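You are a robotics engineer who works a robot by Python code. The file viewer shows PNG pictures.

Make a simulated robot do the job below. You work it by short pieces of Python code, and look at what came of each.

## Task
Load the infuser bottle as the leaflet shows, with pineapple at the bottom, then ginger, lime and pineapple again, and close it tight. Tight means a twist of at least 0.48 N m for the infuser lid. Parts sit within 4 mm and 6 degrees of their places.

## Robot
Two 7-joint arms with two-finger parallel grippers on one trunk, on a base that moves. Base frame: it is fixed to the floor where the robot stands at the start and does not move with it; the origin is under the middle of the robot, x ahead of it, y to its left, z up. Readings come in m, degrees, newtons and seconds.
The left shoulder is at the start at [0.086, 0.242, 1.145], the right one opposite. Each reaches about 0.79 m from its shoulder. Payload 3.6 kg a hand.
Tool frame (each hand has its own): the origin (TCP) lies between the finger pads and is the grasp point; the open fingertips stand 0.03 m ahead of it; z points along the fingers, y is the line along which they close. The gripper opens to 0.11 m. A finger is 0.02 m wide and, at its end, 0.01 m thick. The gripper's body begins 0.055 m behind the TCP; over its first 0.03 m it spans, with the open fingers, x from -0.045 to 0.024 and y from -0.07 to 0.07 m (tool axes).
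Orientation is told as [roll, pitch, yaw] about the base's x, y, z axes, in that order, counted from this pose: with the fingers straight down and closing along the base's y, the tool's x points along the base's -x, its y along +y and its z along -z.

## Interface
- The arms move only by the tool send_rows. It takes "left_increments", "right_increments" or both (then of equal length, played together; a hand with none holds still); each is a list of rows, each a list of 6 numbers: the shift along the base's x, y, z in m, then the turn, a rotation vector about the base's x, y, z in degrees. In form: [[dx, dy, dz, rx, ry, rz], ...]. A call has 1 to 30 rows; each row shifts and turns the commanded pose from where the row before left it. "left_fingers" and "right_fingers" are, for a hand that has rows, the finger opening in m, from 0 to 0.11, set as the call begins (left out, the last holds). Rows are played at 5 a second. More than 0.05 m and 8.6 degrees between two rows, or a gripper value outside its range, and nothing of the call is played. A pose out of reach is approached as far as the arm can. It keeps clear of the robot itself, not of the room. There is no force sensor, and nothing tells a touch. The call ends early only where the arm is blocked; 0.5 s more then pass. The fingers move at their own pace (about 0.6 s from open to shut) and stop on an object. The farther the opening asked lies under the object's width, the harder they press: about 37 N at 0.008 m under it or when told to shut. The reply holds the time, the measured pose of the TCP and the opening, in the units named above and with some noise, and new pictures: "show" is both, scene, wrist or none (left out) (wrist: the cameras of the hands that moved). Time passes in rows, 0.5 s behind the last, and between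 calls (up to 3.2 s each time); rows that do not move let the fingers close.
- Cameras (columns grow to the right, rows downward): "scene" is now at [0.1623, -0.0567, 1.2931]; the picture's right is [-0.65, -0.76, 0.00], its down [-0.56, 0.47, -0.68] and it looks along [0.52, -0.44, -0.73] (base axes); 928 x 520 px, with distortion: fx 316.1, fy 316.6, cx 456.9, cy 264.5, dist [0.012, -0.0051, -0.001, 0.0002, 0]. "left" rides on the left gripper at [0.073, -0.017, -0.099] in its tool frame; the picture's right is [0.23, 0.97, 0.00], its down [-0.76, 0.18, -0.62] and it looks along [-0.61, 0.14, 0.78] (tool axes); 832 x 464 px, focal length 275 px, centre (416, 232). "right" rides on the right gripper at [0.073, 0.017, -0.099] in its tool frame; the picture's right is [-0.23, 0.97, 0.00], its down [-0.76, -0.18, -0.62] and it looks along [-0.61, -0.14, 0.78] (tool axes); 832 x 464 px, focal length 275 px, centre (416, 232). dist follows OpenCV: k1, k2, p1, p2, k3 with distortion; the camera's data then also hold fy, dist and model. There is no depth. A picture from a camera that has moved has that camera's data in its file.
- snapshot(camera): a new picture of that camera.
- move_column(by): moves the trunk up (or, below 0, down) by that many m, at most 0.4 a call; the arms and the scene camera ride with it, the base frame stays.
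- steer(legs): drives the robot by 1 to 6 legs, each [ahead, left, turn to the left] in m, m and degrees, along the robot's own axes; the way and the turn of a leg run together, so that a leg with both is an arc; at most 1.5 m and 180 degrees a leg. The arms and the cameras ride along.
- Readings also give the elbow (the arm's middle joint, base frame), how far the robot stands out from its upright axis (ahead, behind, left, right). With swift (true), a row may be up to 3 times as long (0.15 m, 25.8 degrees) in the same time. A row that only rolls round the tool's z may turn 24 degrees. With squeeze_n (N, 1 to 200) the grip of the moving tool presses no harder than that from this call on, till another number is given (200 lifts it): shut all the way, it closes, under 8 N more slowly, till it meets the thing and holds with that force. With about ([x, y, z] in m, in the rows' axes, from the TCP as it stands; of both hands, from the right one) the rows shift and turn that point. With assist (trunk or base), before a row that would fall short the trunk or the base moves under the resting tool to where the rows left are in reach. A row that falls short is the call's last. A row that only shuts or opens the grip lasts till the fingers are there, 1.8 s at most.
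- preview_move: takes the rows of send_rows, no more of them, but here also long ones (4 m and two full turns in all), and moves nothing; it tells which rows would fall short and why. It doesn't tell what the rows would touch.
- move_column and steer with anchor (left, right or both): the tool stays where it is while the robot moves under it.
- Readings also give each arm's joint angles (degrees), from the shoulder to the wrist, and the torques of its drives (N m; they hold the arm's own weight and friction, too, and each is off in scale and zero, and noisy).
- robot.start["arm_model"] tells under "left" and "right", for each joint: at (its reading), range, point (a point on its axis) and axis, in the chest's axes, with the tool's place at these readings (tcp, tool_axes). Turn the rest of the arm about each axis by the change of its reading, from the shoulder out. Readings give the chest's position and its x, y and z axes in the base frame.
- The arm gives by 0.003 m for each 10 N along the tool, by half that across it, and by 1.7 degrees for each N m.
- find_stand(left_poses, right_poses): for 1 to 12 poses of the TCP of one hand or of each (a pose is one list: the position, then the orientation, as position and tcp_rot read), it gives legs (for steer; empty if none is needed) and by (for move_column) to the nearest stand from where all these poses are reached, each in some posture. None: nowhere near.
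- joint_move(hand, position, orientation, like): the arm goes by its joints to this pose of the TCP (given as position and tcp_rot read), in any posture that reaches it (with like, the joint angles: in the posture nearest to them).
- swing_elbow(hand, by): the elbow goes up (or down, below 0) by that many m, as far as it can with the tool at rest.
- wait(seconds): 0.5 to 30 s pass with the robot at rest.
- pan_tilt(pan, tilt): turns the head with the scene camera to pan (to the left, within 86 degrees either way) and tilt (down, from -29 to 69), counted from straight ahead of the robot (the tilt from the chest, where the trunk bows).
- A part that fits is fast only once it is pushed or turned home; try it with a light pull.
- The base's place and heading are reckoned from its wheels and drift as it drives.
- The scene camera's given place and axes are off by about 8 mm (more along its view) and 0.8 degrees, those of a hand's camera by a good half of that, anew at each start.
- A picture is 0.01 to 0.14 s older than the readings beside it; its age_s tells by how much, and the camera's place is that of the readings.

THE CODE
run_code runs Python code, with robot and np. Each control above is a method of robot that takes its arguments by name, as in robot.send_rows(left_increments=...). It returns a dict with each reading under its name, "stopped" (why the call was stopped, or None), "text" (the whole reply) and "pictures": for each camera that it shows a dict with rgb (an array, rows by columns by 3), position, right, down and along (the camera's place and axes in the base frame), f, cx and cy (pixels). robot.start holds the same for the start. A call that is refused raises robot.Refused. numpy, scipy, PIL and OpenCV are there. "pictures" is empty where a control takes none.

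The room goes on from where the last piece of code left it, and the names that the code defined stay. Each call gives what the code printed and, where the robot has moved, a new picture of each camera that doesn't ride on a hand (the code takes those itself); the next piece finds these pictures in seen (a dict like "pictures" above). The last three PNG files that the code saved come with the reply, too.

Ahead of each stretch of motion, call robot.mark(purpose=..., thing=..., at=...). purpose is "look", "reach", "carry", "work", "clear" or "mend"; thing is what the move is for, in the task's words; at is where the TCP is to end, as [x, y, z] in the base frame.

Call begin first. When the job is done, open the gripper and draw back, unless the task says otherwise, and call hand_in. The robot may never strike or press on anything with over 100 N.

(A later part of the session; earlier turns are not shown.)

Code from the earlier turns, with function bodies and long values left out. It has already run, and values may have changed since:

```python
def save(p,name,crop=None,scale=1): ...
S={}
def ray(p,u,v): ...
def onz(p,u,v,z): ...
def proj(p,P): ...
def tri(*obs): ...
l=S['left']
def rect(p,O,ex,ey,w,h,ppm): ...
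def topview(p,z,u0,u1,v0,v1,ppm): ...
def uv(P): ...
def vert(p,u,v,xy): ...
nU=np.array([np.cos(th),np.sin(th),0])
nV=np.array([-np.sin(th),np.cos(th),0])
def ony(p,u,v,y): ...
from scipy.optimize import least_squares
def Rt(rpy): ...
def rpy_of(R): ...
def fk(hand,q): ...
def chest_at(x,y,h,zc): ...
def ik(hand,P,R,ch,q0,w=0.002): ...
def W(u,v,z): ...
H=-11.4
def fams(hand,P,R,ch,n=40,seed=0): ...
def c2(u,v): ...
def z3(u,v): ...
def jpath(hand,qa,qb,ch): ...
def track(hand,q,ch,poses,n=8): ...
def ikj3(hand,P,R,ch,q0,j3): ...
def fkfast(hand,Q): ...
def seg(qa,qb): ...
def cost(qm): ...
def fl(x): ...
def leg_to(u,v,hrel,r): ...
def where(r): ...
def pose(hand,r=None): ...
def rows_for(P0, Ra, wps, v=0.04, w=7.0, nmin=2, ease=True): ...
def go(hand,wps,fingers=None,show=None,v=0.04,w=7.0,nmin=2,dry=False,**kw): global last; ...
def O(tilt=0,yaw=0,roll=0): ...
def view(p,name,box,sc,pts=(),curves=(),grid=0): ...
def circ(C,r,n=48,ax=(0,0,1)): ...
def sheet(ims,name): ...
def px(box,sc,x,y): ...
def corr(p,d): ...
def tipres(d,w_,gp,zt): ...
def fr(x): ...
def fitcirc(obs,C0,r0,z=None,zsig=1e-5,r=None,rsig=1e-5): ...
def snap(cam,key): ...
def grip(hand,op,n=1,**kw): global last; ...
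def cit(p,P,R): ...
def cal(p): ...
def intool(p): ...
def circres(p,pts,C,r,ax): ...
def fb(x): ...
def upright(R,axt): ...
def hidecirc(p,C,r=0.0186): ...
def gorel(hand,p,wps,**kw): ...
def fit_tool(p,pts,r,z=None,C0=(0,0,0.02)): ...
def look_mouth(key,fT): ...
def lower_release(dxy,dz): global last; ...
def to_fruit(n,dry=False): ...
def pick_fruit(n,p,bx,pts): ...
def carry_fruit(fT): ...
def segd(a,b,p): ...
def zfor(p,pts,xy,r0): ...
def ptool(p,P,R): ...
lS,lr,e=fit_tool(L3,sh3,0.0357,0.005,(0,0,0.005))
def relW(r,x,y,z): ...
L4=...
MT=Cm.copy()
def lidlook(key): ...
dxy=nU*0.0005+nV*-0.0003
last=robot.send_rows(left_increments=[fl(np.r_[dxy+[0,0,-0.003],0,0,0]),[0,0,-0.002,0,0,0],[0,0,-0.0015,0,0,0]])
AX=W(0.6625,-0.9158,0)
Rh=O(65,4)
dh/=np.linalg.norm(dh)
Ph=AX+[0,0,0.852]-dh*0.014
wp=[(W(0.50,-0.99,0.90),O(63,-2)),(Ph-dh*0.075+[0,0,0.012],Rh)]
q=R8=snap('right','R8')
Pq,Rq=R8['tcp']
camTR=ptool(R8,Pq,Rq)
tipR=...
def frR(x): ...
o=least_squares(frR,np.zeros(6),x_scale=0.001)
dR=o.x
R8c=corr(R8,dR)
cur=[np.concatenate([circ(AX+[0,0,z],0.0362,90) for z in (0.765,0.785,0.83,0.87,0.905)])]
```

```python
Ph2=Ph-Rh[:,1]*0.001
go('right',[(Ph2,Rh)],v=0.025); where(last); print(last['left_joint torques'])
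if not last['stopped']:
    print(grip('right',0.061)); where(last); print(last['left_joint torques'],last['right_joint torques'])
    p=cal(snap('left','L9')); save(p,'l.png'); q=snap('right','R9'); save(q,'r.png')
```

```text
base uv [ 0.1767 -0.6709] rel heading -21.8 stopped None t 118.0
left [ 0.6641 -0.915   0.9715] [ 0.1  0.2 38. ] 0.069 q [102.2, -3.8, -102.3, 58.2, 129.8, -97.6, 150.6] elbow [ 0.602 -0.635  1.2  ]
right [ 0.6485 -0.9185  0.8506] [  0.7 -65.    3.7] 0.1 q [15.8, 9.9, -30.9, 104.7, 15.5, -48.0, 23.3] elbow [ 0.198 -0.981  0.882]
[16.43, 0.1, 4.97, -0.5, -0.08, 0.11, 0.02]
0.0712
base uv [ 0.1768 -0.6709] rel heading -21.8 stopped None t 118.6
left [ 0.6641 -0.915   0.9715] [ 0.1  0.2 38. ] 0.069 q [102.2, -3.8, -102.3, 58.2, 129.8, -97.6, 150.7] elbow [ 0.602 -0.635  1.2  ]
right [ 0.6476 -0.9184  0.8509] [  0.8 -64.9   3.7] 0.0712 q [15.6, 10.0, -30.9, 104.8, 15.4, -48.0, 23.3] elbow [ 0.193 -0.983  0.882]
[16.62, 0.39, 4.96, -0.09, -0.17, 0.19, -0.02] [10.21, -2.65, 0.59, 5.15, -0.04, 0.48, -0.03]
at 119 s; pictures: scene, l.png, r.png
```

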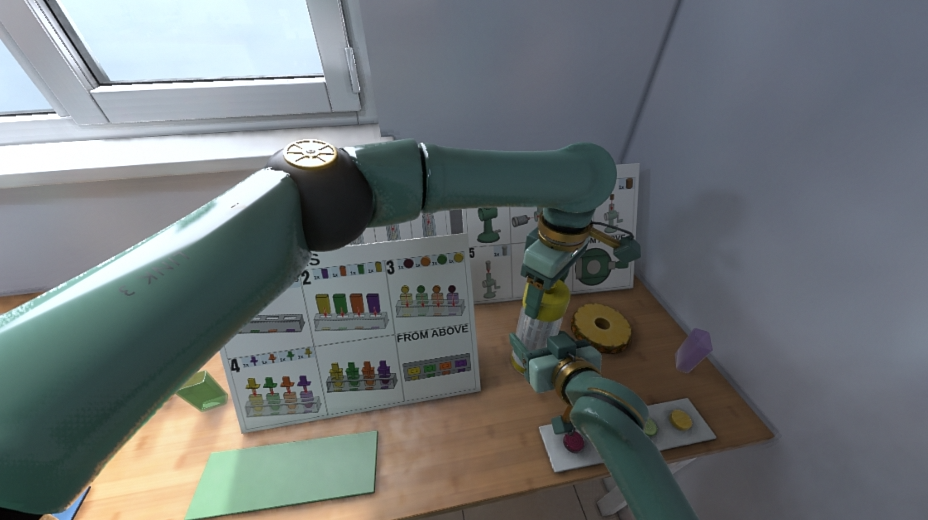

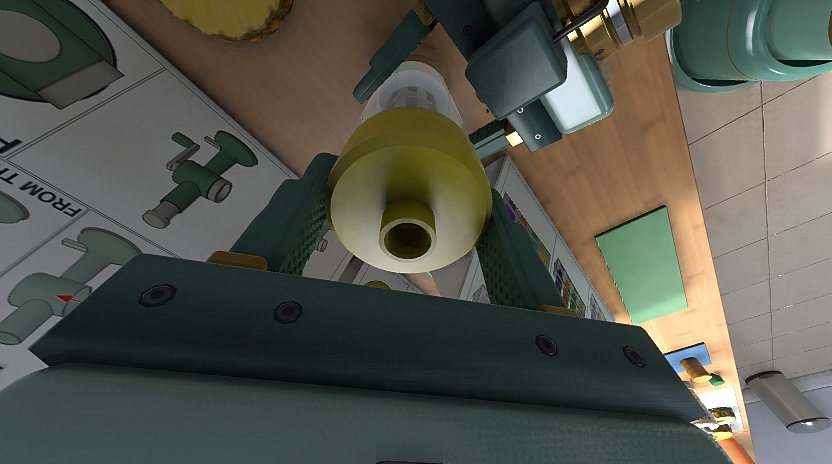

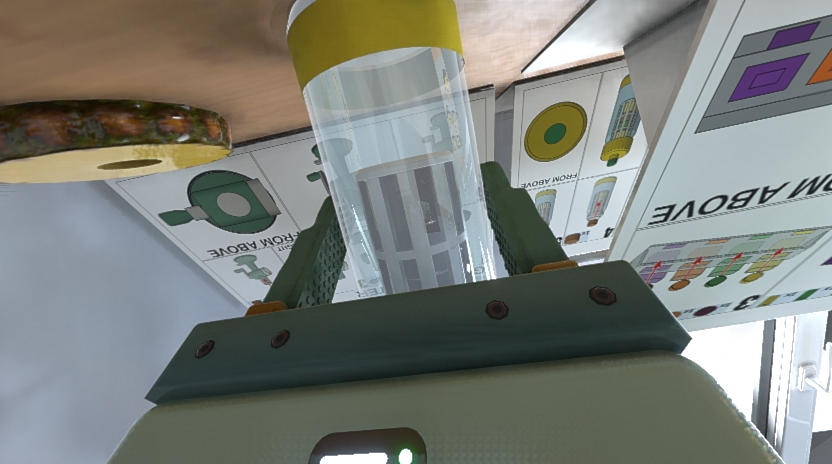

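```python
robot.mark(purpose="work",thing="infuser lid",at=fl(pose('left')[0]-[0,0,0.004]))
turned=0
def screw(deg,step=8.0,pitch=0.004):
    global last,turned
    P0,R0_=pose('left'); ab=R0_@np.array([lS[0],lS[1],0.0]); n=int(np.ceil(deg/step)); a_=deg/n
    last=robot.send_rows(left_increments=[[0,0,-pitch*a_/360,0,0,-a_]]*n,about=fl(ab)); turned+=deg
    P,R=pose('left')
    print('turned',turned,'yaw',round(last['left_tcp_rot'][2]-H,1),'exp',round((38-turned+180)%360-180,1),'axis',uv(P+R@lS).round(4),'op',last['left_opening'],'j7',last['left_joint angles'][6],'tq',last['left_joint torques'],'| R',last['right_tcp_rot'],uv(np.array(last['right_position'])).round(4),last['right_joint torques'],last['stopped'])
print(robot.preview_move(left_increments=[[0,0,0,0,0,-60]]*5+[[0,0,0,0,0,-15]])['text'])
screw(120)
p=cal(snap('left','L10')); save(p,'l.png')
```

```text
every row is in reach
turned 120 yaw -81.7 exp -82 axis [ 0.6612 -0.9174  0.9658] op 0.069 j7 38.8 tq [15.5, -0.54, 4.66, 1.99, 0.12, -0.36, -0.08] | R [-0.1, -65.2, -7.0] [ 0.6479 -0.9176  0.8507] [11.29, -1.46, 1.71, 5.07, -0.39, 0.4, 0.18] None
at 122 s; pictures: scene, l.png
```

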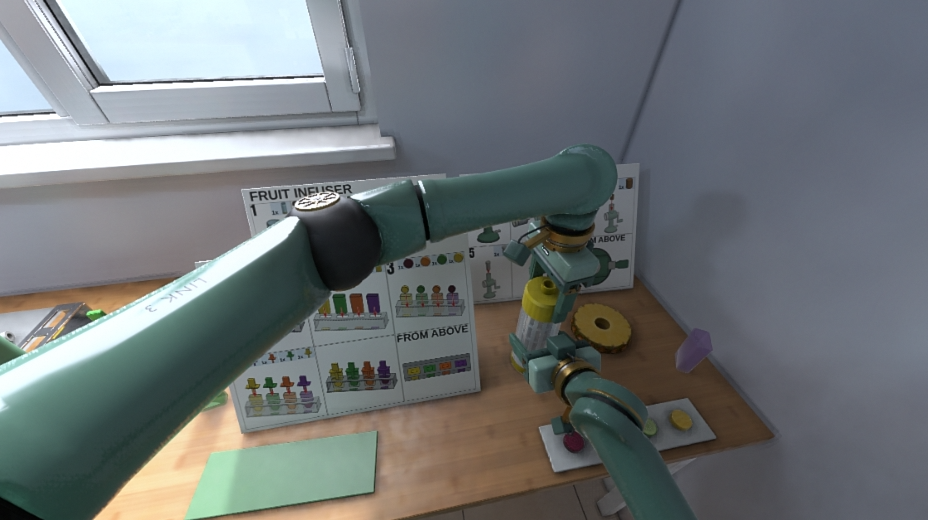

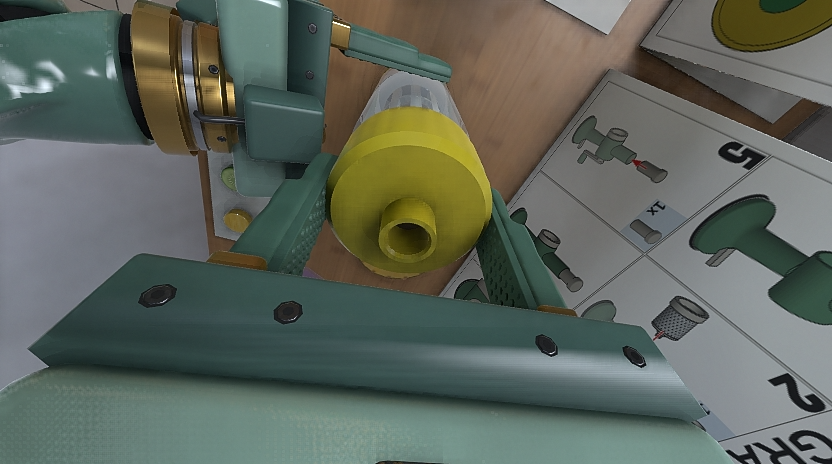

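```python
screw(96,pitch=0.003)
p=cal(snap('left','L11')); save(p,'l.png')
s5=robot.snapshot(camera='scene')['pictures']['scene']; view(s5,'s1.png',(490,250,600,390),6)
```

```text
turned 216 yaw 182.1 exp -178 axis [ 0.6614 -0.9173  0.9645] op 0.069 j7 -52.8 tq [16.14, -0.86, 4.31, 2.3, -0.13, -0.44, -0.06] | R [0.2, -64.9, -7.3] [ 0.6481 -0.9179  0.8506] [10.61, -1.7, 1.26, 4.85, -0.48, 0.43, 0.04] None
at 125 s; pictures: scene, l.png, s1.png
```

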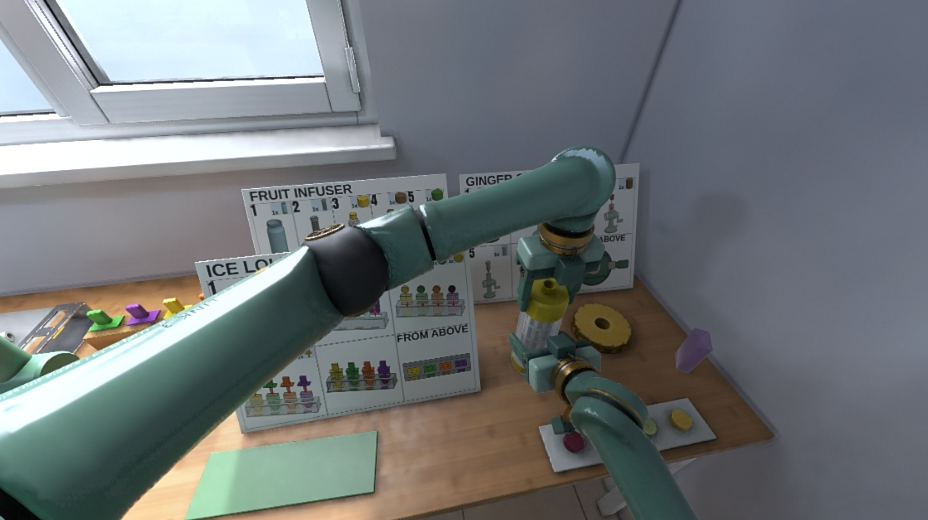

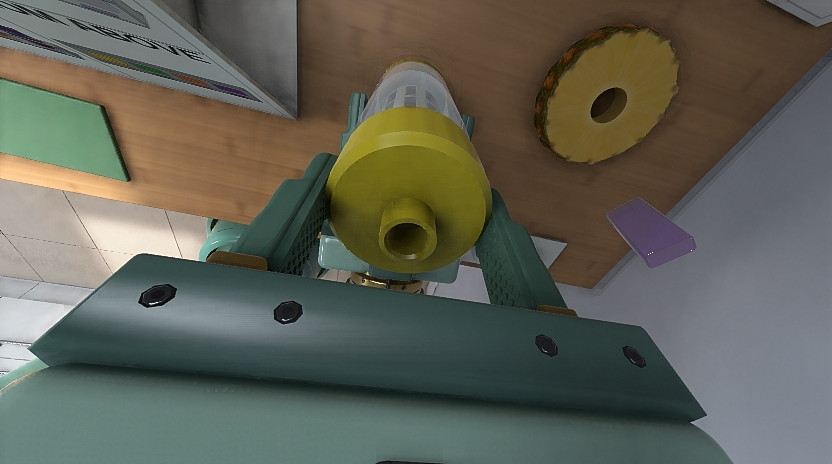

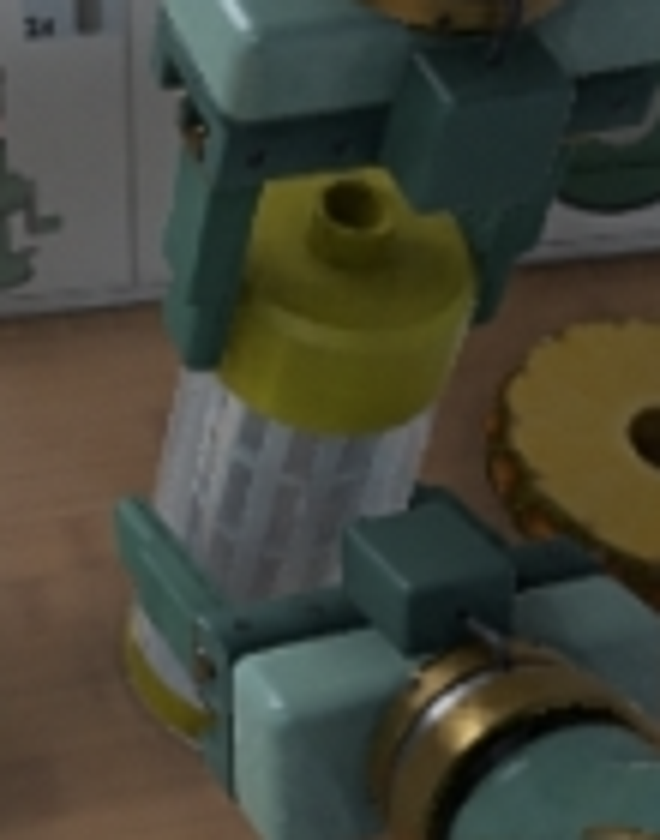

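```python
print(uv(np.array(last['left_elbow'])))
def tq(): return -(last['left_joint torques'][6]-0.02)
for d_ in (40,24,24,24):
    screw(d_,pitch=0.004); print('   elbow',uv(np.array(last['left_elbow'])))
    if tq()>0.2 or last['stopped'] or last['left_joint angles'][6]<-145 or last['left_elbow'][2]<1.06: break
```

```text
[ 0.5937 -0.6386  1.1216]
turned 256 yaw 142.2 exp 142 axis [ 0.6614 -0.9169  0.9627] op 0.069 j7 -91.3 tq [14.73, -0.84, 3.91, 2.96, -0.13, -0.25, -0.03] | R [0.4, -65.0, -7.8] [ 0.648  -0.918   0.8505] [10.3, -1.65, 1.1, 5.29, -0.07, 0.39, 0.02] None
   elbow [ 0.5862 -0.6406  1.1077]
turned 280 yaw 118.3 exp 118 axis [ 0.6613 -0.9174  0.9631] op 0.069 j7 -114.5 tq [14.51, -1.8, 3.93, 2.99, -0.1, -0.21, -0.04] | R [0.4, -65.0, -7.8] [ 0.648  -0.918   0.8505] [10.73, -2.16, 1.02, 5.2, -0.22, 0.51, -0.01] None
   elbow [ 0.5865 -0.6417  1.1019]
turned 304 yaw 94.1 exp 94 axis [ 0.663  -0.9169  0.9627] op 0.069 j7 -138.5 tq [14.73, -1.56, 3.79, 3.14, -0.26, -0.21, -0.08] | R [0.4, -65.0, -7.8] [ 0.6482 -0.9181  0.8506] [10.78, -2.18, 0.97, 5.19, -0.32, 0.61, -0.02] None
   elbow [ 0.5829 -0.6392  1.0984]
turned 328 yaw 70.3 exp 70 axis [ 0.6604 -0.9171  0.9619] op 0.069 j7 -162.0 tq [14.76, -2.91, 3.78, 3.53, -0.08, 0.1, -0.02] | R [0.5, -65.0, -7.7] [ 0.6481 -0.9181  0.8505] [10.92, -2.45, 0.74, 5.21, -0.12, 0.6, -0.06] None
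   elbow [ 0.5763 -0.645   1.0954]
at 129 s; pictures: scene
```

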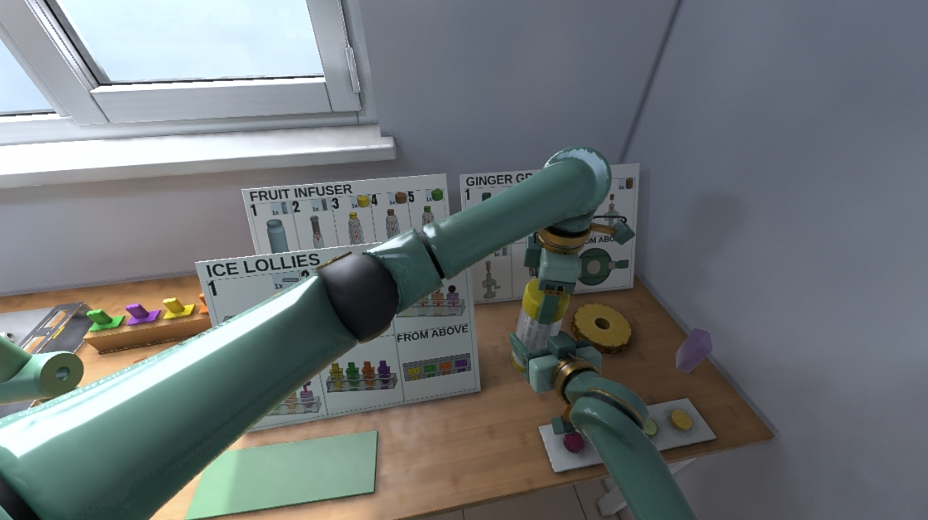

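```python
P0,R0_=pose('left'); cen=P0+R0_@np.array([lS[0],lS[1],0]); d_=cen-P0
rows=[[0]*6,[d_[0],d_[1],0.0015,0,0,0]]+[[0,0,0,0,0,23.5]]*10
try:
    last=robot.send_rows(left_increments=[fl(r_) for r_ in rows],left_fingers=0.088); where(last)
    p=cal(snap('left','L12')); Pt,Rt_=p['tool']
    view(p,'l1.png',(300,40,520,290),4,curves=[circ(Pt+Rt_@np.array([0,0,0.0053]),0.0357),circ([MT[0],MT[1],0.761],0.0364)])
    print(last['left_joint torques'])
except robot.Refused as ex: print('refused',ex)
```

```text
base uv [ 0.1768 -0.6709] rel heading -21.8 stopped None t 132.3
left [ 0.6625 -0.9166  0.9673] [  0.    0.1 -54.9] 0.0876 q [92.8, -3.4, -85.9, 58.3, 118.9, -110.8, 64.7] elbow [ 0.604 -0.634  1.158]
right [ 0.6477 -0.918   0.8504] [  0.5 -64.9   3.8] 0.0712 q [15.6, 10.0, -30.9, 104.9, 15.3, -47.9, 23.3] elbow [ 0.194 -0.983  0.884]
[17.6, -0.24, 5.72, 1.7, -0.08, 0.05, 0.03]
at 132 s; pictures: scene, l1.png
```

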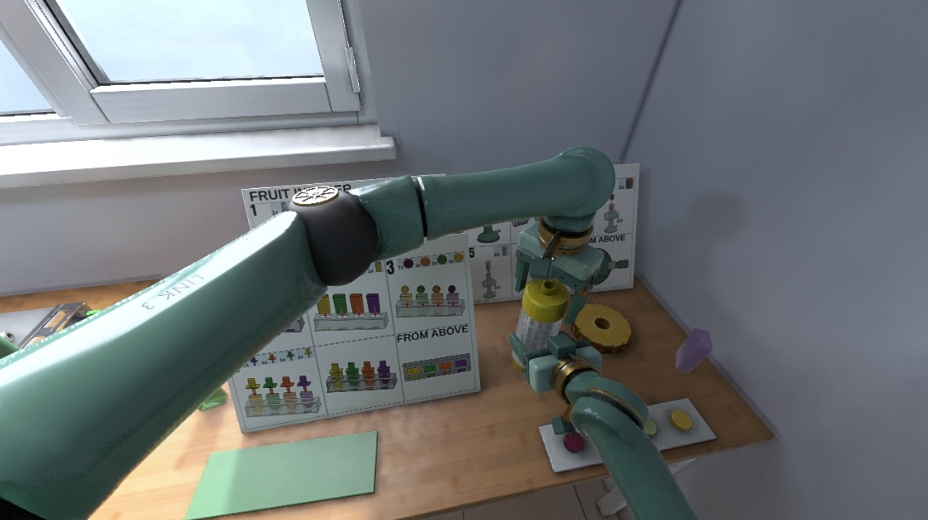

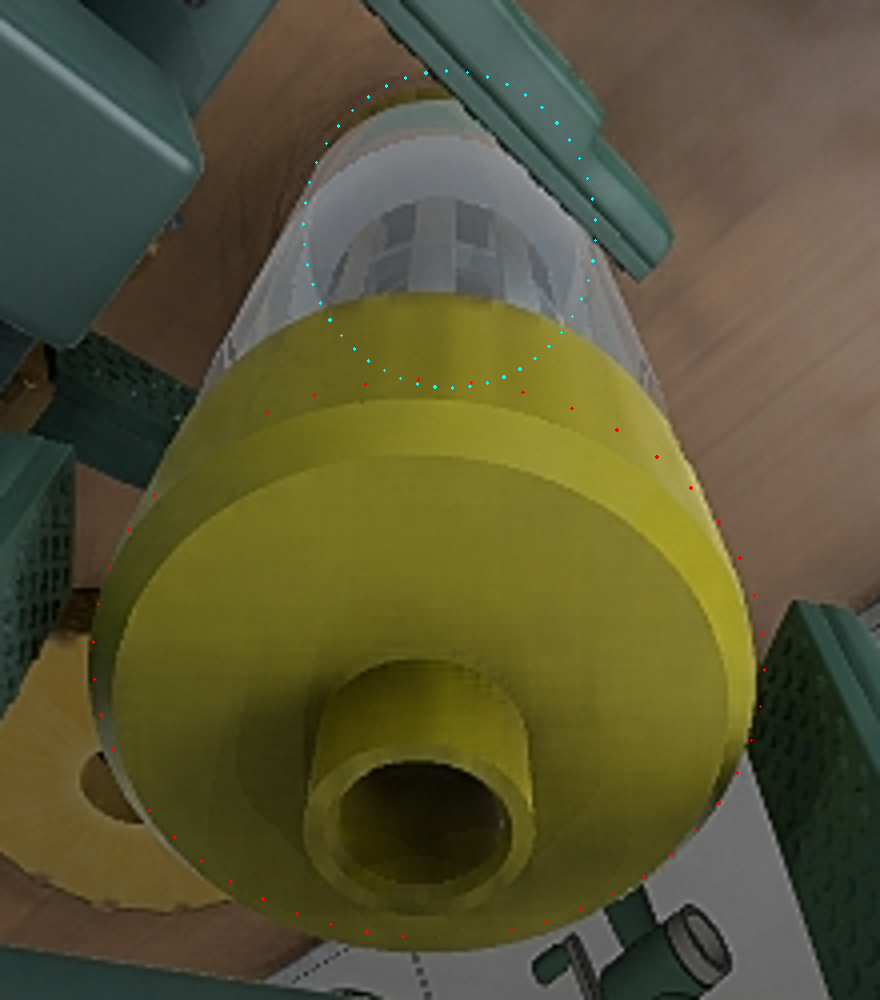

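```python
P0,R0_=pose('left'); d_=R0_@np.array([-0.0015,-0.0005,0])
last=robot.send_rows(left_increments=[fl(np.r_[d_,0,0,0]),[0]*6,[0]*6],left_fingers=0.06,squeeze_n=20); print(last['left_opening'],last['left_joint torques'])
lS0=lS.copy(); lS=np.array([0,0,0.0053]); yaw0=last['left_tcp_rot'][2]-H; t_start=turned
def screw(deg,step=8.0,pitch=0.0045):
    global last,turned
    n=int(np.ceil(deg/step)); a_=deg/n
    last=robot.send_rows(left_increments=[[0,0,-pitch*a_/360,0,0,-a_]]*n); turned+=deg
    P,R=pose('left'); lag=((last['left_tcp_rot'][2]-H)-(yaw0-(turned-t_start))+180)%360-180
    print('turned',turned,'lag',round(lag,1),'axis',uv(P+R@lS).round(4),'op',last['left_opening'],'j7',last['left_joint angles'][6],'tq',last['left_joint torques'],'| R',last['right_tcp_rot'],last['right_joint torques'][4:],last['stopped'])
for d_ in (32,32,24,24,24,24,24,24):
    screw(d_)
    if tq()>0.2 or last['stopped'] or last['left_joint angles'][6]<-140: break
```

```text
0.0698 [19.06, -1.15, 6.17, 1.55, 0.03, -0.03, -0.02]
turned 360 lag -0.3 axis [ 0.6625 -0.9182  0.9612] op 0.0698 j7 33.1 tq [18.76, -0.67, 5.72, 1.36, -0.3, -0.45, -0.02] | R [0.4, -64.8, -7.6] [-0.29, 0.49, 0.02] None
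turned 392 lag -0.2 axis [ 0.6629 -0.9181  0.9615] op 0.0698 j7 2.7 tq [17.58, -1.06, 5.59, 1.82, -0.32, -0.23, -0.03] | R [0.6, -64.8, -7.8] [-0.14, 0.34, -0.05] None
turned 416 lag -0.3 axis [ 0.6631 -0.9179  0.9613] op 0.0698 j7 -20.4 tq [18.9, -1.01, 5.89, 2.27, -0.37, -0.35, -0.01] | R [0.8, -64.7, -7.9] [-0.05, 0.09, -0.04] None
turned 440 lag -0.4 axis [ 0.6628 -0.9177  0.961 ] op 0.0698 j7 -43.3 tq [19.22, -0.38, 6.03, 2.79, -0.76, -0.29, -0.03] | R [0.8, -64.8, -7.9] [-0.18, 0.23, -0.09] None
turned 464 lag -0.2 axis [ 0.6623 -0.9182  0.9599] op 0.0698 j7 -66.7 tq [17.98, -1.63, 5.47, 2.79, -0.67, -0.11, 0.01] | R [1.1, -64.9, -8.2] [-0.03, 0.33, -0.21] None
turned 488 lag -0.1 axis [ 0.662  -0.918   0.9596] op 0.0698 j7 -89.7 tq [17.63, -2.24, 5.3, 3.27, -0.43, -0.01, -0.01] | R [1.2, -65.0, -8.4] [0.05, 0.14, -0.19] None
turned 512 lag -0.3 axis [ 0.661  -0.9175  0.9594] op 0.0698 j7 -113.1 tq [17.88, -1.67, 5.04, 3.43, -0.67, -0.21, 0.0] | R [1.0, -65.0, -8.2] [0.14, 0.13, -0.16] None
turned 536 lag 0.0 axis [ 0.6612 -0.9171  0.9591] op 0.0698 j7 -136.4 tq [17.69, -1.55, 4.8, 4.26, -0.63, -0.13, -0.12] | R [0.9, -65.0, -8.1] [0.0, 0.35, -0.16] None
at 141 s; pictures: scene
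```

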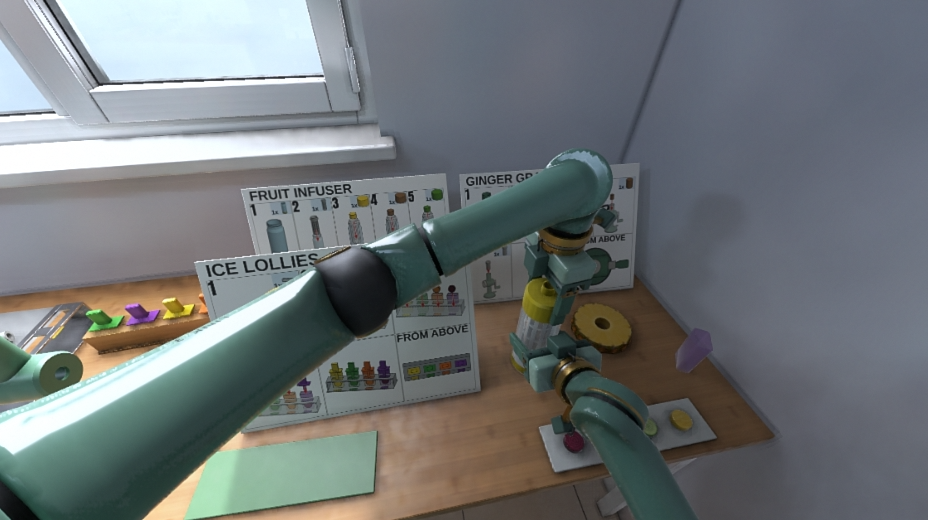

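```python
for d_ in (12,10,8):
    screw(d_,step=6,pitch=0.003)
    if tq()>0.7 or last['stopped'] or last['left_joint angles'][6]<-162: break
```

```text
turned 548 lag 0.6 axis [ 0.6633 -0.9186  0.9598] op 0.0699 j7 -147.9 tq [16.87, -1.84, 4.34, 4.26, -0.15, -0.54, -0.49] | R [0.6, -65.1, -8.6] [-0.1, 0.18, -0.35] None
turned 558 lag 1.4 axis [ 0.6636 -0.9189  0.9599] op 0.0692 j7 -157.2 tq [17.03, -2.15, 3.81, 4.62, -0.24, -0.68, -0.78] | R [0.6, -65.0, -8.9] [0.0, 0.47, -0.46] None
at 143 s; pictures: scene
```

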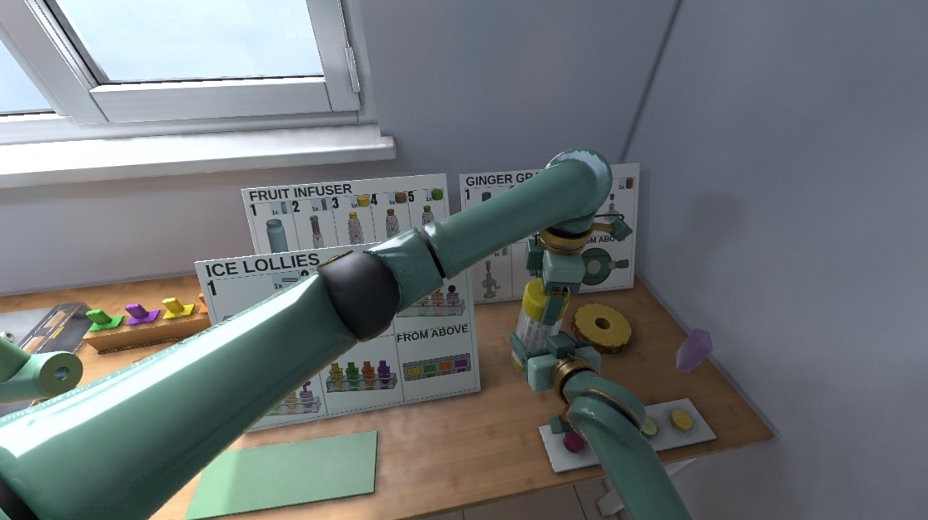

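```python
view(S['e'],'e1.png',(355,435,445,515),10); view(l,'l1.png',(280,120,380,275),6); view(S['f'],'f1.png',(575,440,655,520),10)
print('cap now',uv(onz(L4,905/1.3,386/1.3,0.77)))
```

```text
cap now [0.4905 0.0138 0.77  ]
at 143 s; pictures: e1.png, l1.png, f1.png
```

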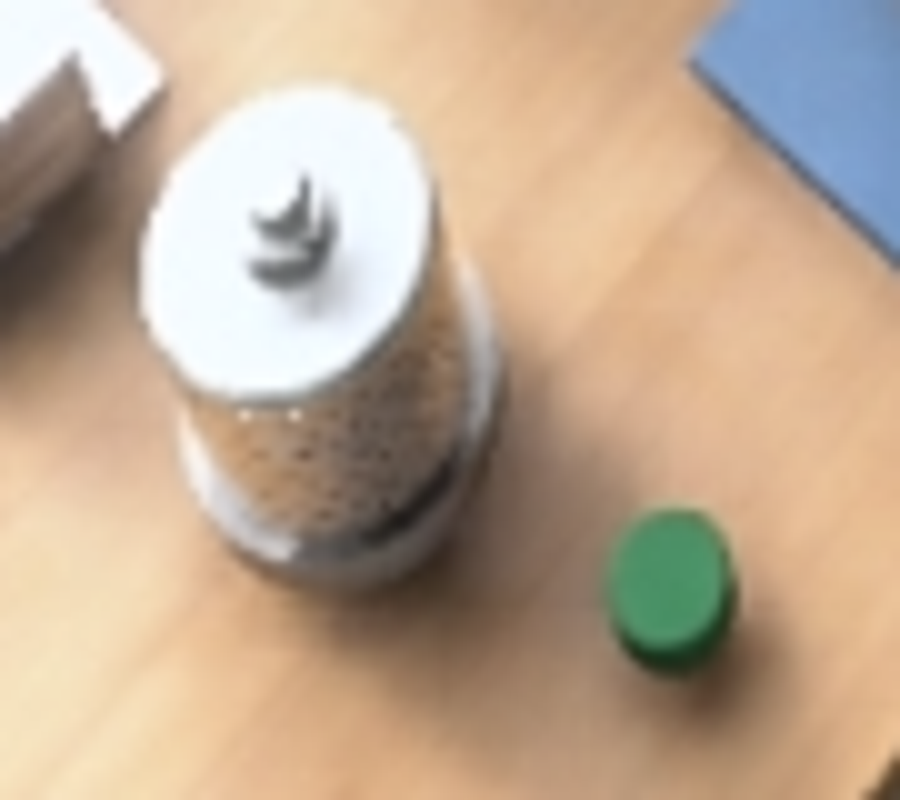

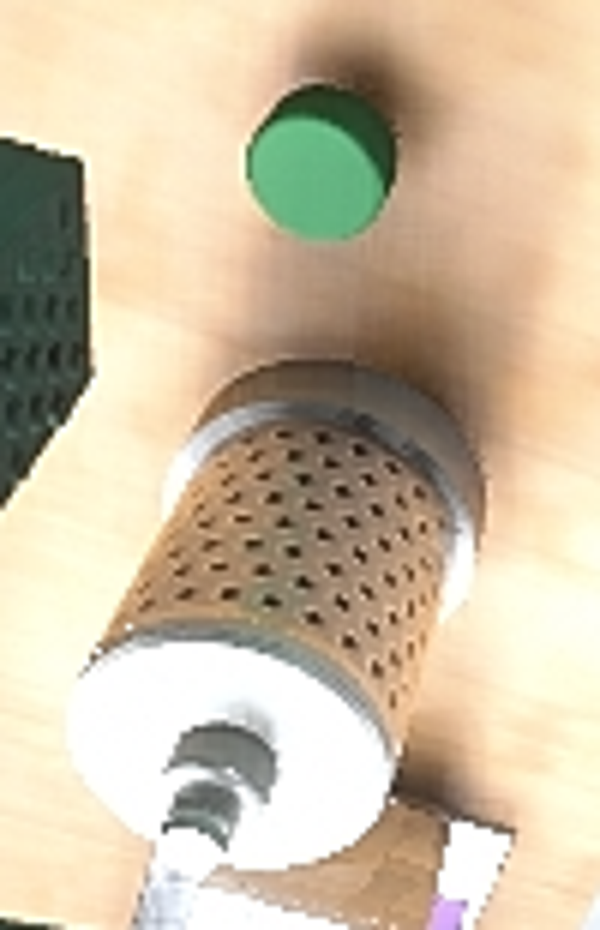

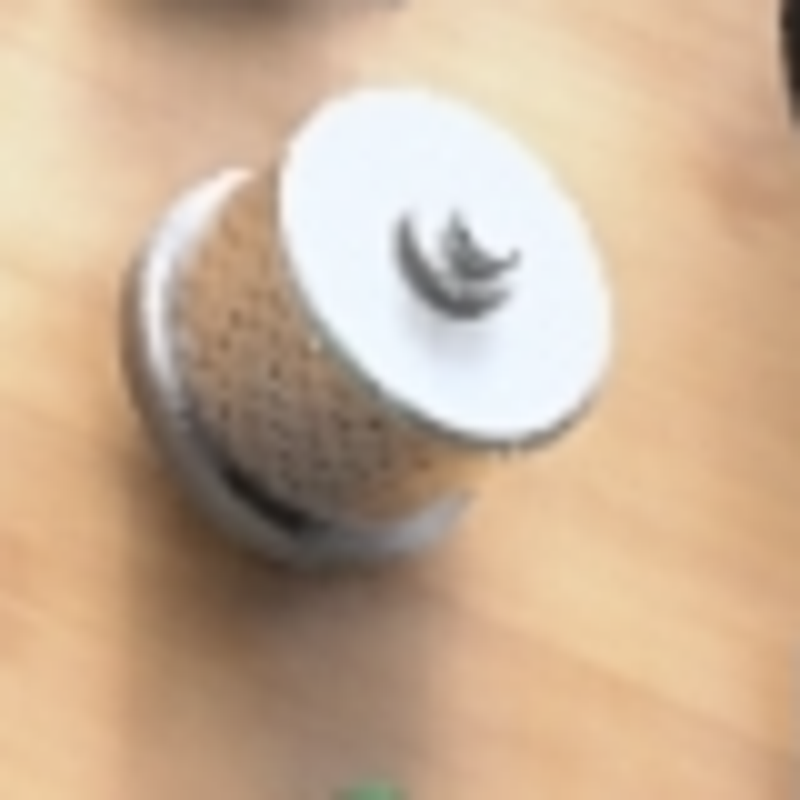

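```python
l['tcp']=pose('left',robot.start); lc=cal(l); bx=(280,120)
Cc,rc,e=fitcirc([(lc,[px(bx,6,*q) for q in [(262,125),(285,95),(325,84),(370,100),(393,135),(397,165)]])],W(0.485,-0.016,0.76),0.014,z=0.76); print('cap base',uv(Cc),rc,e)
ct=[px(bx,6,*q) for q in [(248,170),(265,130),(310,114),(360,135),(386,185),(370,228),(325,241),(272,218)]]
print('cap top',zfor(lc,ct,Cc,0.014))
Cd,rd,e=fitcirc([(lc,[px(bx,6,*q) for q in [(200,418),(250,372),(325,357),(410,380),(470,435),(487,500)]])],W(0.56,0,0.76),0.035,z=0.76); print('drum base',uv(Cd),rd,e)
dt=[px(bx,6,*q) for q in [(68,720),(100,655),(200,637),(320,675),(390,760),(370,835),(280,870),(130,825)]]
print('drum top',zfor(lc,dt,Cd,0.03),'stud',uv(vert(lc,*px(bx,6,190,850),Cd)))
print(uv(onz(L4,872/1.3,407/1.3,0.76)))
B=last['robot x, y, heading']; ch4=chest_at(*B,1.189)
for tl,yaw in ((20,10),(20,25),(15,15)):
    track('left',[66,100,-91,127,93,-72,35],ch4,[(W(0.50,0.005,0.87),O(tl,yaw)),(W(0.495,0.005,0.792),O(tl,yaw))],n=5)
```

```text
cap base [ 0.49   -0.0092  0.76  ] 0.01276010086969112 0.35387085787480144
cap top (array([0.7737, 0.0123]), np.float64(0.8998379938352318))
drum base [0.5634 0.0121 0.76  ] 0.031906945317373 0.3148590486203244
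drum top (array([0.8508, 0.0279]), np.float64(1.0080535077275548)) stud [0.5633 0.0115 0.8738]
[0.5543 0.0679 0.76  ]
   [  96.  134. -117.   80.  123.  -51.  -19.] err 0.0 elbow [ 0.2  -0.22  1.18] [ 0.24 -0.18  1.18]
   [ 110.  132. -132.   70.  120.  -46.  -26.] err 0.0 elbow [ 0.22 -0.22  1.13] [ 0.26 -0.18  1.13]
   [  90.  133. -118.   84.  116.  -43.    2.] err 0.0 elbow [ 0.21 -0.22  1.2 ] [ 0.25 -0.17  1.2 ]
   [ 104.  130. -134.   75.  113.  -36.   -4.] err 0.0 elbow [ 0.23 -0.22  1.15] [ 0.26 -0.17  1.15]
   [  91.  131. -117.   80.  123.  -52.  -10.] err 0.0 elbow [ 0.22 -0.22  1.2 ] [ 0.26 -0.17  1.2 ]
   [ 106.  127. -134.   70.  121.  -46.  -16.] err 0.0 elbow [ 0.24 -0.22  1.15] [ 0.28 -0.17  1.15]
at 143 s; pictures: none, as the robot has not moved
```

```python
CAP=W(0.498,0.011,0.774)
PL,RL=pose('left'); PR,RR=pose('right'); y0=last['left_tcp_rot'][2]-H; print(y0)
robot.mark(purpose="clear",thing="infuser lid and bottle",at=fl(PL+[0,0,0.06]))
rl=[[0]*6]*3+[[0,0,0.012,0,0,0],[0,0,0.022,0,0,0],[0,0,0.022,0,0,4.0]]
bk=-dh*0.085+np.array([0,0,0.015])
rr_=[[0]*6]*3+[fl(np.r_[bk*k,0,0,0]) for k in (0.25,0.4,0.35)]
last=robot.send_rows(left_increments=rl,right_increments=rr_,left_fingers=0.088,right_fingers=0.10,squeeze_n=200); where(last)
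PL,RL=pose('left'); PR,RR=pose('right'); y0=last['left_tcp_rot'][2]-H
wpL=[(W(0.65,-0.85,1.07),O(0,y0+40)),(W(0.63,-0.72,1.075),O(0,y0+85)),(W(0.625,-0.56,1.065),O(0,y0+130)),(W(0.615,-0.39,1.05),O(0,y0+175)),(W(0.565,-0.21,1.02),O(3,y0+220)),(W(0.51,-0.06,0.95),O(8,y0+260)),(W(0.485,0.008,0.865),O(12,16))]
rowsL=rows_for(PL,RL,wpL,v=0.045,w=8.2); print(len(rowsL),np.abs(np.array(rowsL)).max(0),np.linalg.norm(np.array(rowsL)[:,3:],axis=1).max())
prev=rows_for(PL,RL,wpL,v=0.09,w=16,ease=False); print(robot.preview_move(left_increments=prev)['text'])
track('left',last['left_joint angles'],ch4,wpL,n=3)
```

```text
76.60000000000001
base uv [ 0.1768 -0.6709] rel heading -21.8 stopped None t 144.9
left [ 0.6621 -0.9165  1.021 ] [-0.4  0.  78.9] 0.0879 q [85.8, -7.6, -60.3, 58.5, 114.7, -139.5, -147.5] elbow [ 0.587 -0.651  1.133]
right [ 0.5636 -0.9242  0.865 ] [  0.5 -65.    3.7] 0.0999 q [2.1, 17.2, -28.1, 123.0, 15.5, -51.6, 25.0] elbow [ 0.114 -0.993  0.884]
38 [0.0049 0.0335 0.0185 0.8138 0.8578 8.1008] 8.100753109290904
every row is in reach
   [  98.    9.  -75.   81.  135. -132.  -99.] err 0.0 elbow [ 0.51 -0.68  1.19] [ 0.64 -0.57  1.19]
   [ 107.   34.  -85.  111.  140. -119.  -56.] err 0.0 elbow [ 0.55 -0.55  1.23] [ 0.65 -0.43  1.23]
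   [ 114.   66.  -92.  130.  141. -117.  -26.] err 0.0 elbow [ 0.51 -0.38  1.22] [ 0.58 -0.28  1.22]
   [ 114.  100.  -92.  133.  142. -127.   -6.] err 0.0 elbow [ 0.39 -0.26  1.18] [ 0.43 -0.18  1.18]
   [ 114.  129.  -91.  120.  135. -128.   -2.] err 0.0 elbow [ 0.24 -0.22  1.14] [ 0.28 -0.17  1.14]
   [ 126.  140.  -96.   94.  117. -121.   -4.] err 0.0 elbow [ 0.2  -0.24  1.08] [ 0.24 -0.2   1.08]
   [ 138.  143. -101.   78.   95. -103.    6.] err 0.0 elbow [ 0.2  -0.26  1.04] [ 0.25 -0.21  1.04]
at 145 s; pictures: scene
```

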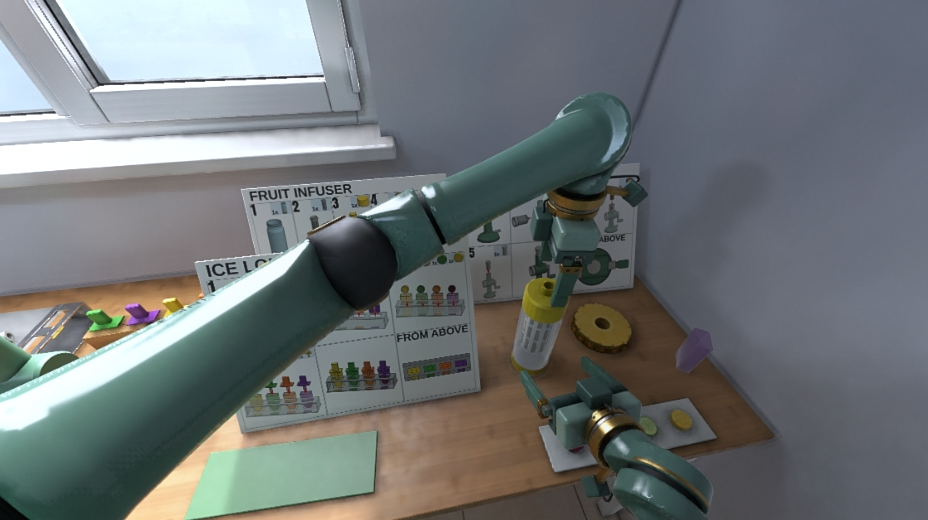

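```python
robot.mark(purpose="reach",thing="green spout cap",at=fl(CAP+[0,0,0.018]))
rowsR=rows_for(PR,RR,[(W(0.51,-0.99,0.91),O(63,-2)),(W(0.46,-1.105,0.95),O(60,-12))],v=0.025)
n1=19; rowsR=rowsR+[[0]*6]*(n1-len(rowsR))
last=robot.send_rows(left_increments=rowsL[:n1],right_increments=rowsR,left_fingers=0.05); where(last)
if not last['stopped']:
    last=robot.send_rows(left_increments=rowsL[n1:]); where(last)
    p=C1=cal(snap('left','C1')); save(p,'l.png')
    x,y=[int(t) for t in proj(p,CAP)]; bxc=(x-60,y-60,x+60,y+50); print(bxc)
    view(p,'l1.png',bxc,8,curves=[circ(CAP,0.0126),circ(CAP-[0,0,0.014],0.0127)])
    q=snap('right','R13'); view(q,'r1.png',(600,0,780,230),4.5)
```

```text
base uv [ 0.1768 -0.671 ] rel heading -21.8 stopped None t 149.3
left [ 0.6214 -0.4822  1.0587] [   0.3    0.  -130.1] 0.0499 q [115.2, 82.3, -93.6, 132.9, 141.8, -120.8, -15.3] elbow [ 0.511 -0.218  1.202]
right [ 0.4605 -1.1057  0.9504] [  0.2 -59.8 -12.1] 0.0999 q [-11.3, 39.3, 5.8, 142.0, 41.6, -66.9, 39.5] elbow [ 0.029 -1.086  0.95 ]
base uv [ 0.1767 -0.671 ] rel heading -21.8 stopped None t 153.5
left [0.4847 0.0072 0.8645] [  0.1 -11.8  16.1] 0.0499 q [139.4, 143.5, -100.7, 78.3, 93.5, -105.2, 7.2] elbow [ 0.249 -0.216  1.028]
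right [ 0.4597 -1.1052  0.9504] [  0.2 -60.  -12. ] 0.0999 q [-11.5, 39.6, 5.4, 141.7, 41.1, -66.3, 39.7] elbow [ 0.023 -1.089  0.954]
(350, 76, 470, 186)
at 153 s; pictures: scene, l.png, l1.png, r1.png
```

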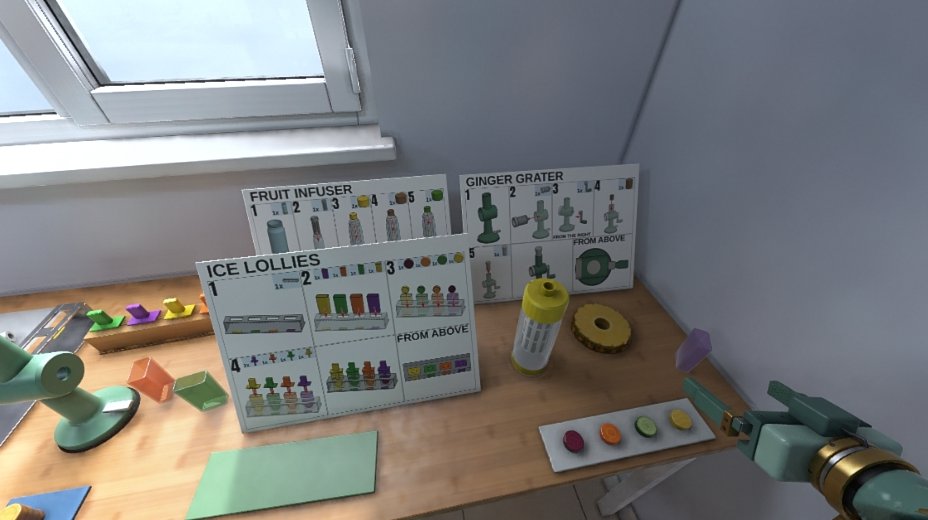

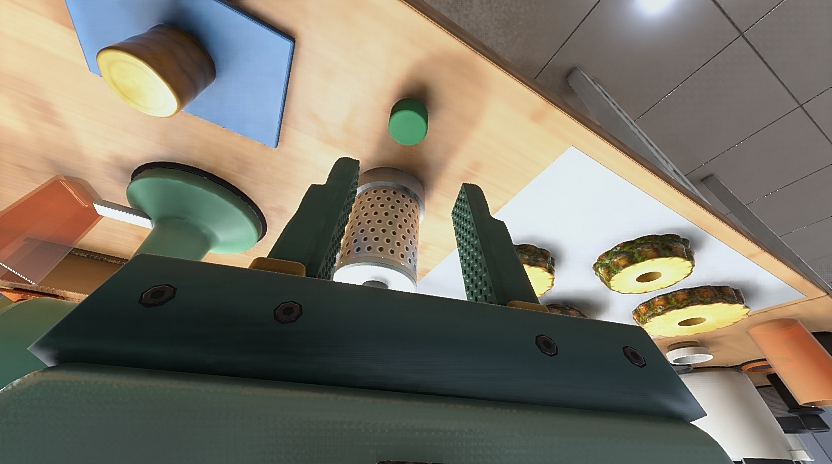

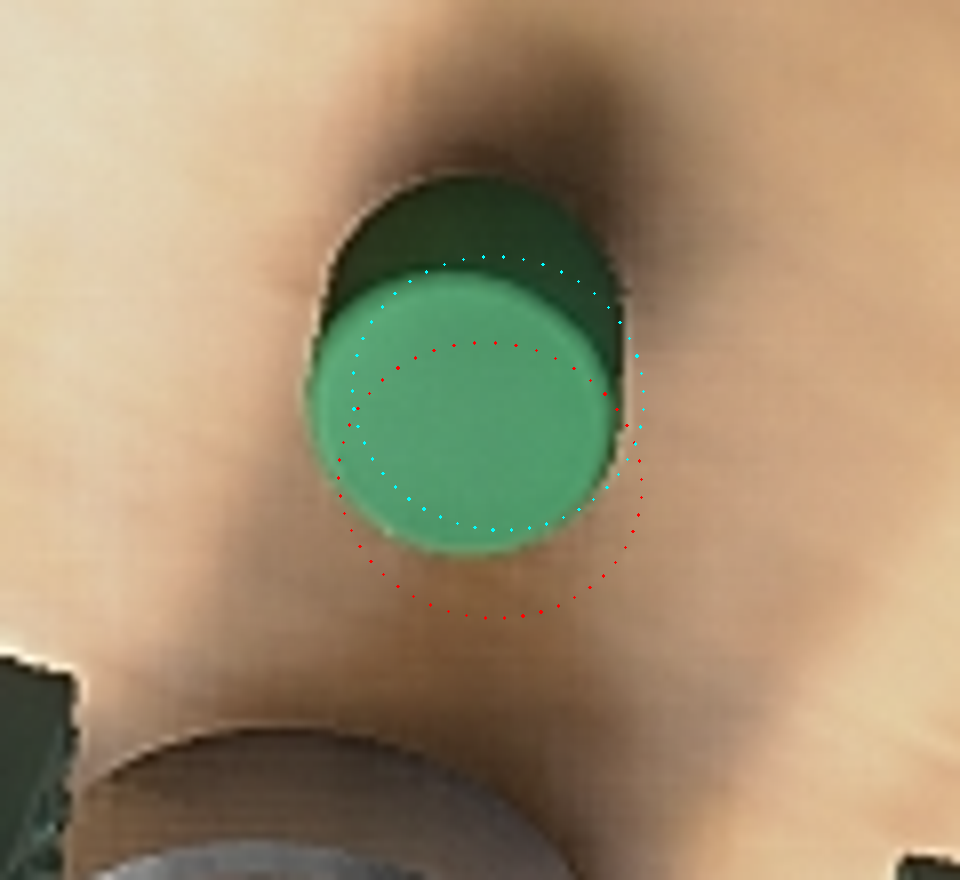

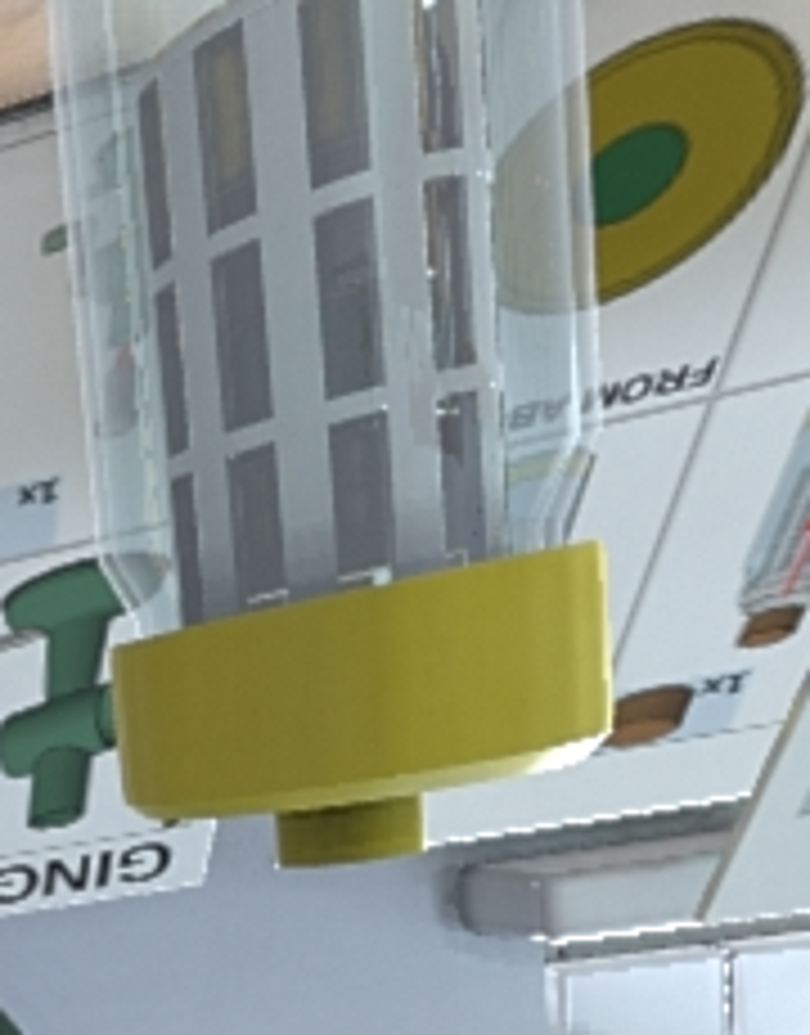

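```python
cb=[px(bxc,8,*q) for q in [(332,270),(380,205),(470,174),(560,200),(610,260),(624,320)]]
ct=[px(bxc,8,*q) for q in [(307,400),(330,330),(390,282),(455,270),(540,295),(600,355),(618,420),(595,490),(540,540),(465,556),(385,533),(328,475)]]
for zb in (0.757,0.76,0.763):
    Cc,rc,e=fitcirc([(C1,cb)],CAP,0.0127,z=zb); print(uv(Cc),rc,e,zfor(C1,ct,Cc,0.0127))
Ct_,rc,e=fitcirc([(C1,ct)],CAP,0.0127,z=0.7755); print(uv(Ct_),rc,e)
Cd,rd,e=fitcirc([(C1,[px(bxc,8,*q) for q in [(90,785),(180,738),(290,725),(420,752),(520,815),(572,872)]])],W(0.57,0.03,0.76),0.032,z=0.76); print('drum',uv(Cd),rd)
Rc=O(12,16); Pc=np.array([Ct_[0],Ct_[1],0.769])-Rc[:,2]*0.0255
print(uv(Pc),'lowest tip',min((Pc+Rc@np.array([x,0,0.03]))[2] for x in(-.01,.01)))
for x,z in ((-0.045,-0.055),(-0.045,-0.085)):
    c_=Pc+Rc@np.array([x,0,z]); print('bump',uv(c_),np.linalg.norm(c_[:2]-Cd[:2])-0.028)
gorel('left',C1,[(Pc+[0,0,0.03]-Rc[:,2]*0.0,Rc),(Pc,Rc)],v=0.022,dry=True)
```

```text
[-175.0481  -64.7159    0.757 ] 187.08627266213497 6.85861765683539 (array([328.6145,  24.9259]), np.float64(4.410258595737485))
[-160.4662  -59.3368    0.76  ] 171.54240031985316 6.858404885439471 (array([301.3796,  22.8544]), np.float64(4.412967444971232))
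[-60.4495 -22.4626   0.763 ] 64.94340189471022 6.85885856437949 (array([114.5907,   8.6456]), np.float64(4.417279012039175))
[0.4931 0.0058 0.7755] 0.012370123828023811 0.27316353918839276
drum [0.5667 0.0246 0.76  ] 0.0316437648679832
[0.488  0.0044 0.7939] lowest tip 0.7625192188885204
bump [0.5193 0.0134 0.8571] 0.020726020505105937
bump [0.5133 0.0116 0.8864] 0.026957289432255536
5 every row is in reach
at 153 s; pictures: scene
```

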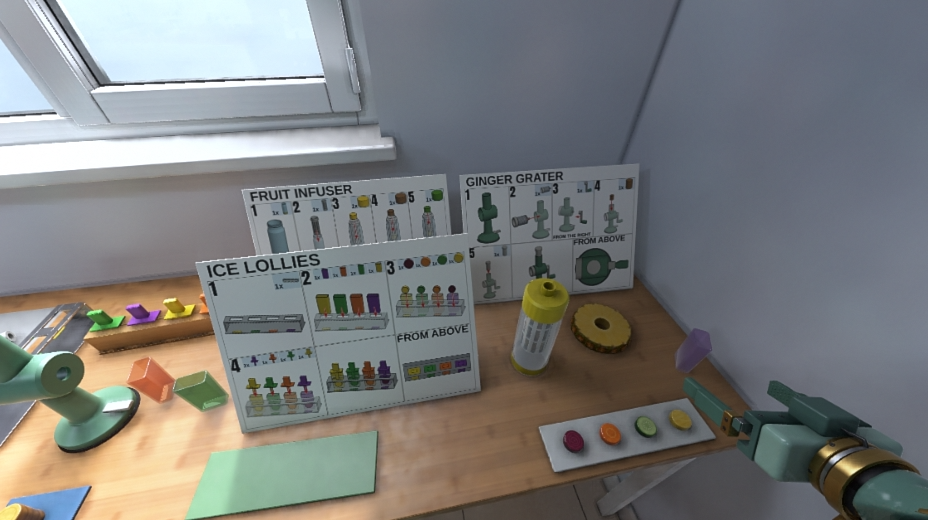

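```python
f_=lambda x: circres(C1,cb,np.array([Ct_[0],Ct_[1],x[0]]),x[1],np.array([0,0,1.]))
o=least_squares(f_,[0.76,0.0127],x_scale=0.001); print('bottom z,r',o.x,np.abs(o.fun).max())
if abs(o.x[0]-0.76)<0.004:
    gorel('left',C1,[(Pc+[0,0,0.03],Rc),(Pc,Rc)],v=0.022,fingers=0.044); where(last)
    print(grip('left',0.018)); where(last)
    p=C2=cal(snap('left','C2'))
    view(p,'l1.png',(340,120,480,260),7,curves=[circ(Ct_,0.0124),circ(Ct_-[0,0,0.0155],0.0127)])
```

```text
bottom z,r [0.7601 0.0127] 0.4661228143250974
base uv [ 0.1767 -0.6709] rel heading -21.8 stopped None t 154.9
left [0.4892 0.0049 0.7948] [  0.1 -11.8  16.1] 0.0441 q [142.0, 143.4, -110.8, 70.4, 87.7, -90.2, -1.4] elbow [ 0.26 -0.22  1.02]
right [ 0.4598 -1.1052  0.9505] [  0.2 -60.  -12. ] 0.0999 q [-11.4, 39.7, 5.5, 141.8, 41.3, -66.5, 39.8] elbow [ 0.027 -1.086  0.955]
0.0236
base uv [ 0.1768 -0.6709] rel heading -21.8 stopped None t 155.9
left [0.4888 0.0052 0.7944] [  0.  -12.   15.9] 0.0236 q [142.0, 143.5, -110.7, 70.3, 87.7, -90.0, -1.8] elbow [ 0.259 -0.22   1.016]
right [ 0.4598 -1.1052  0.9505] [  0.2 -60.  -12. ] 0.0999 q [-11.4, 39.7, 5.5, 141.8, 41.3, -66.5, 39.8] elbow [ 0.028 -1.088  0.951]
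at 156 s; pictures: scene, l1.png
```

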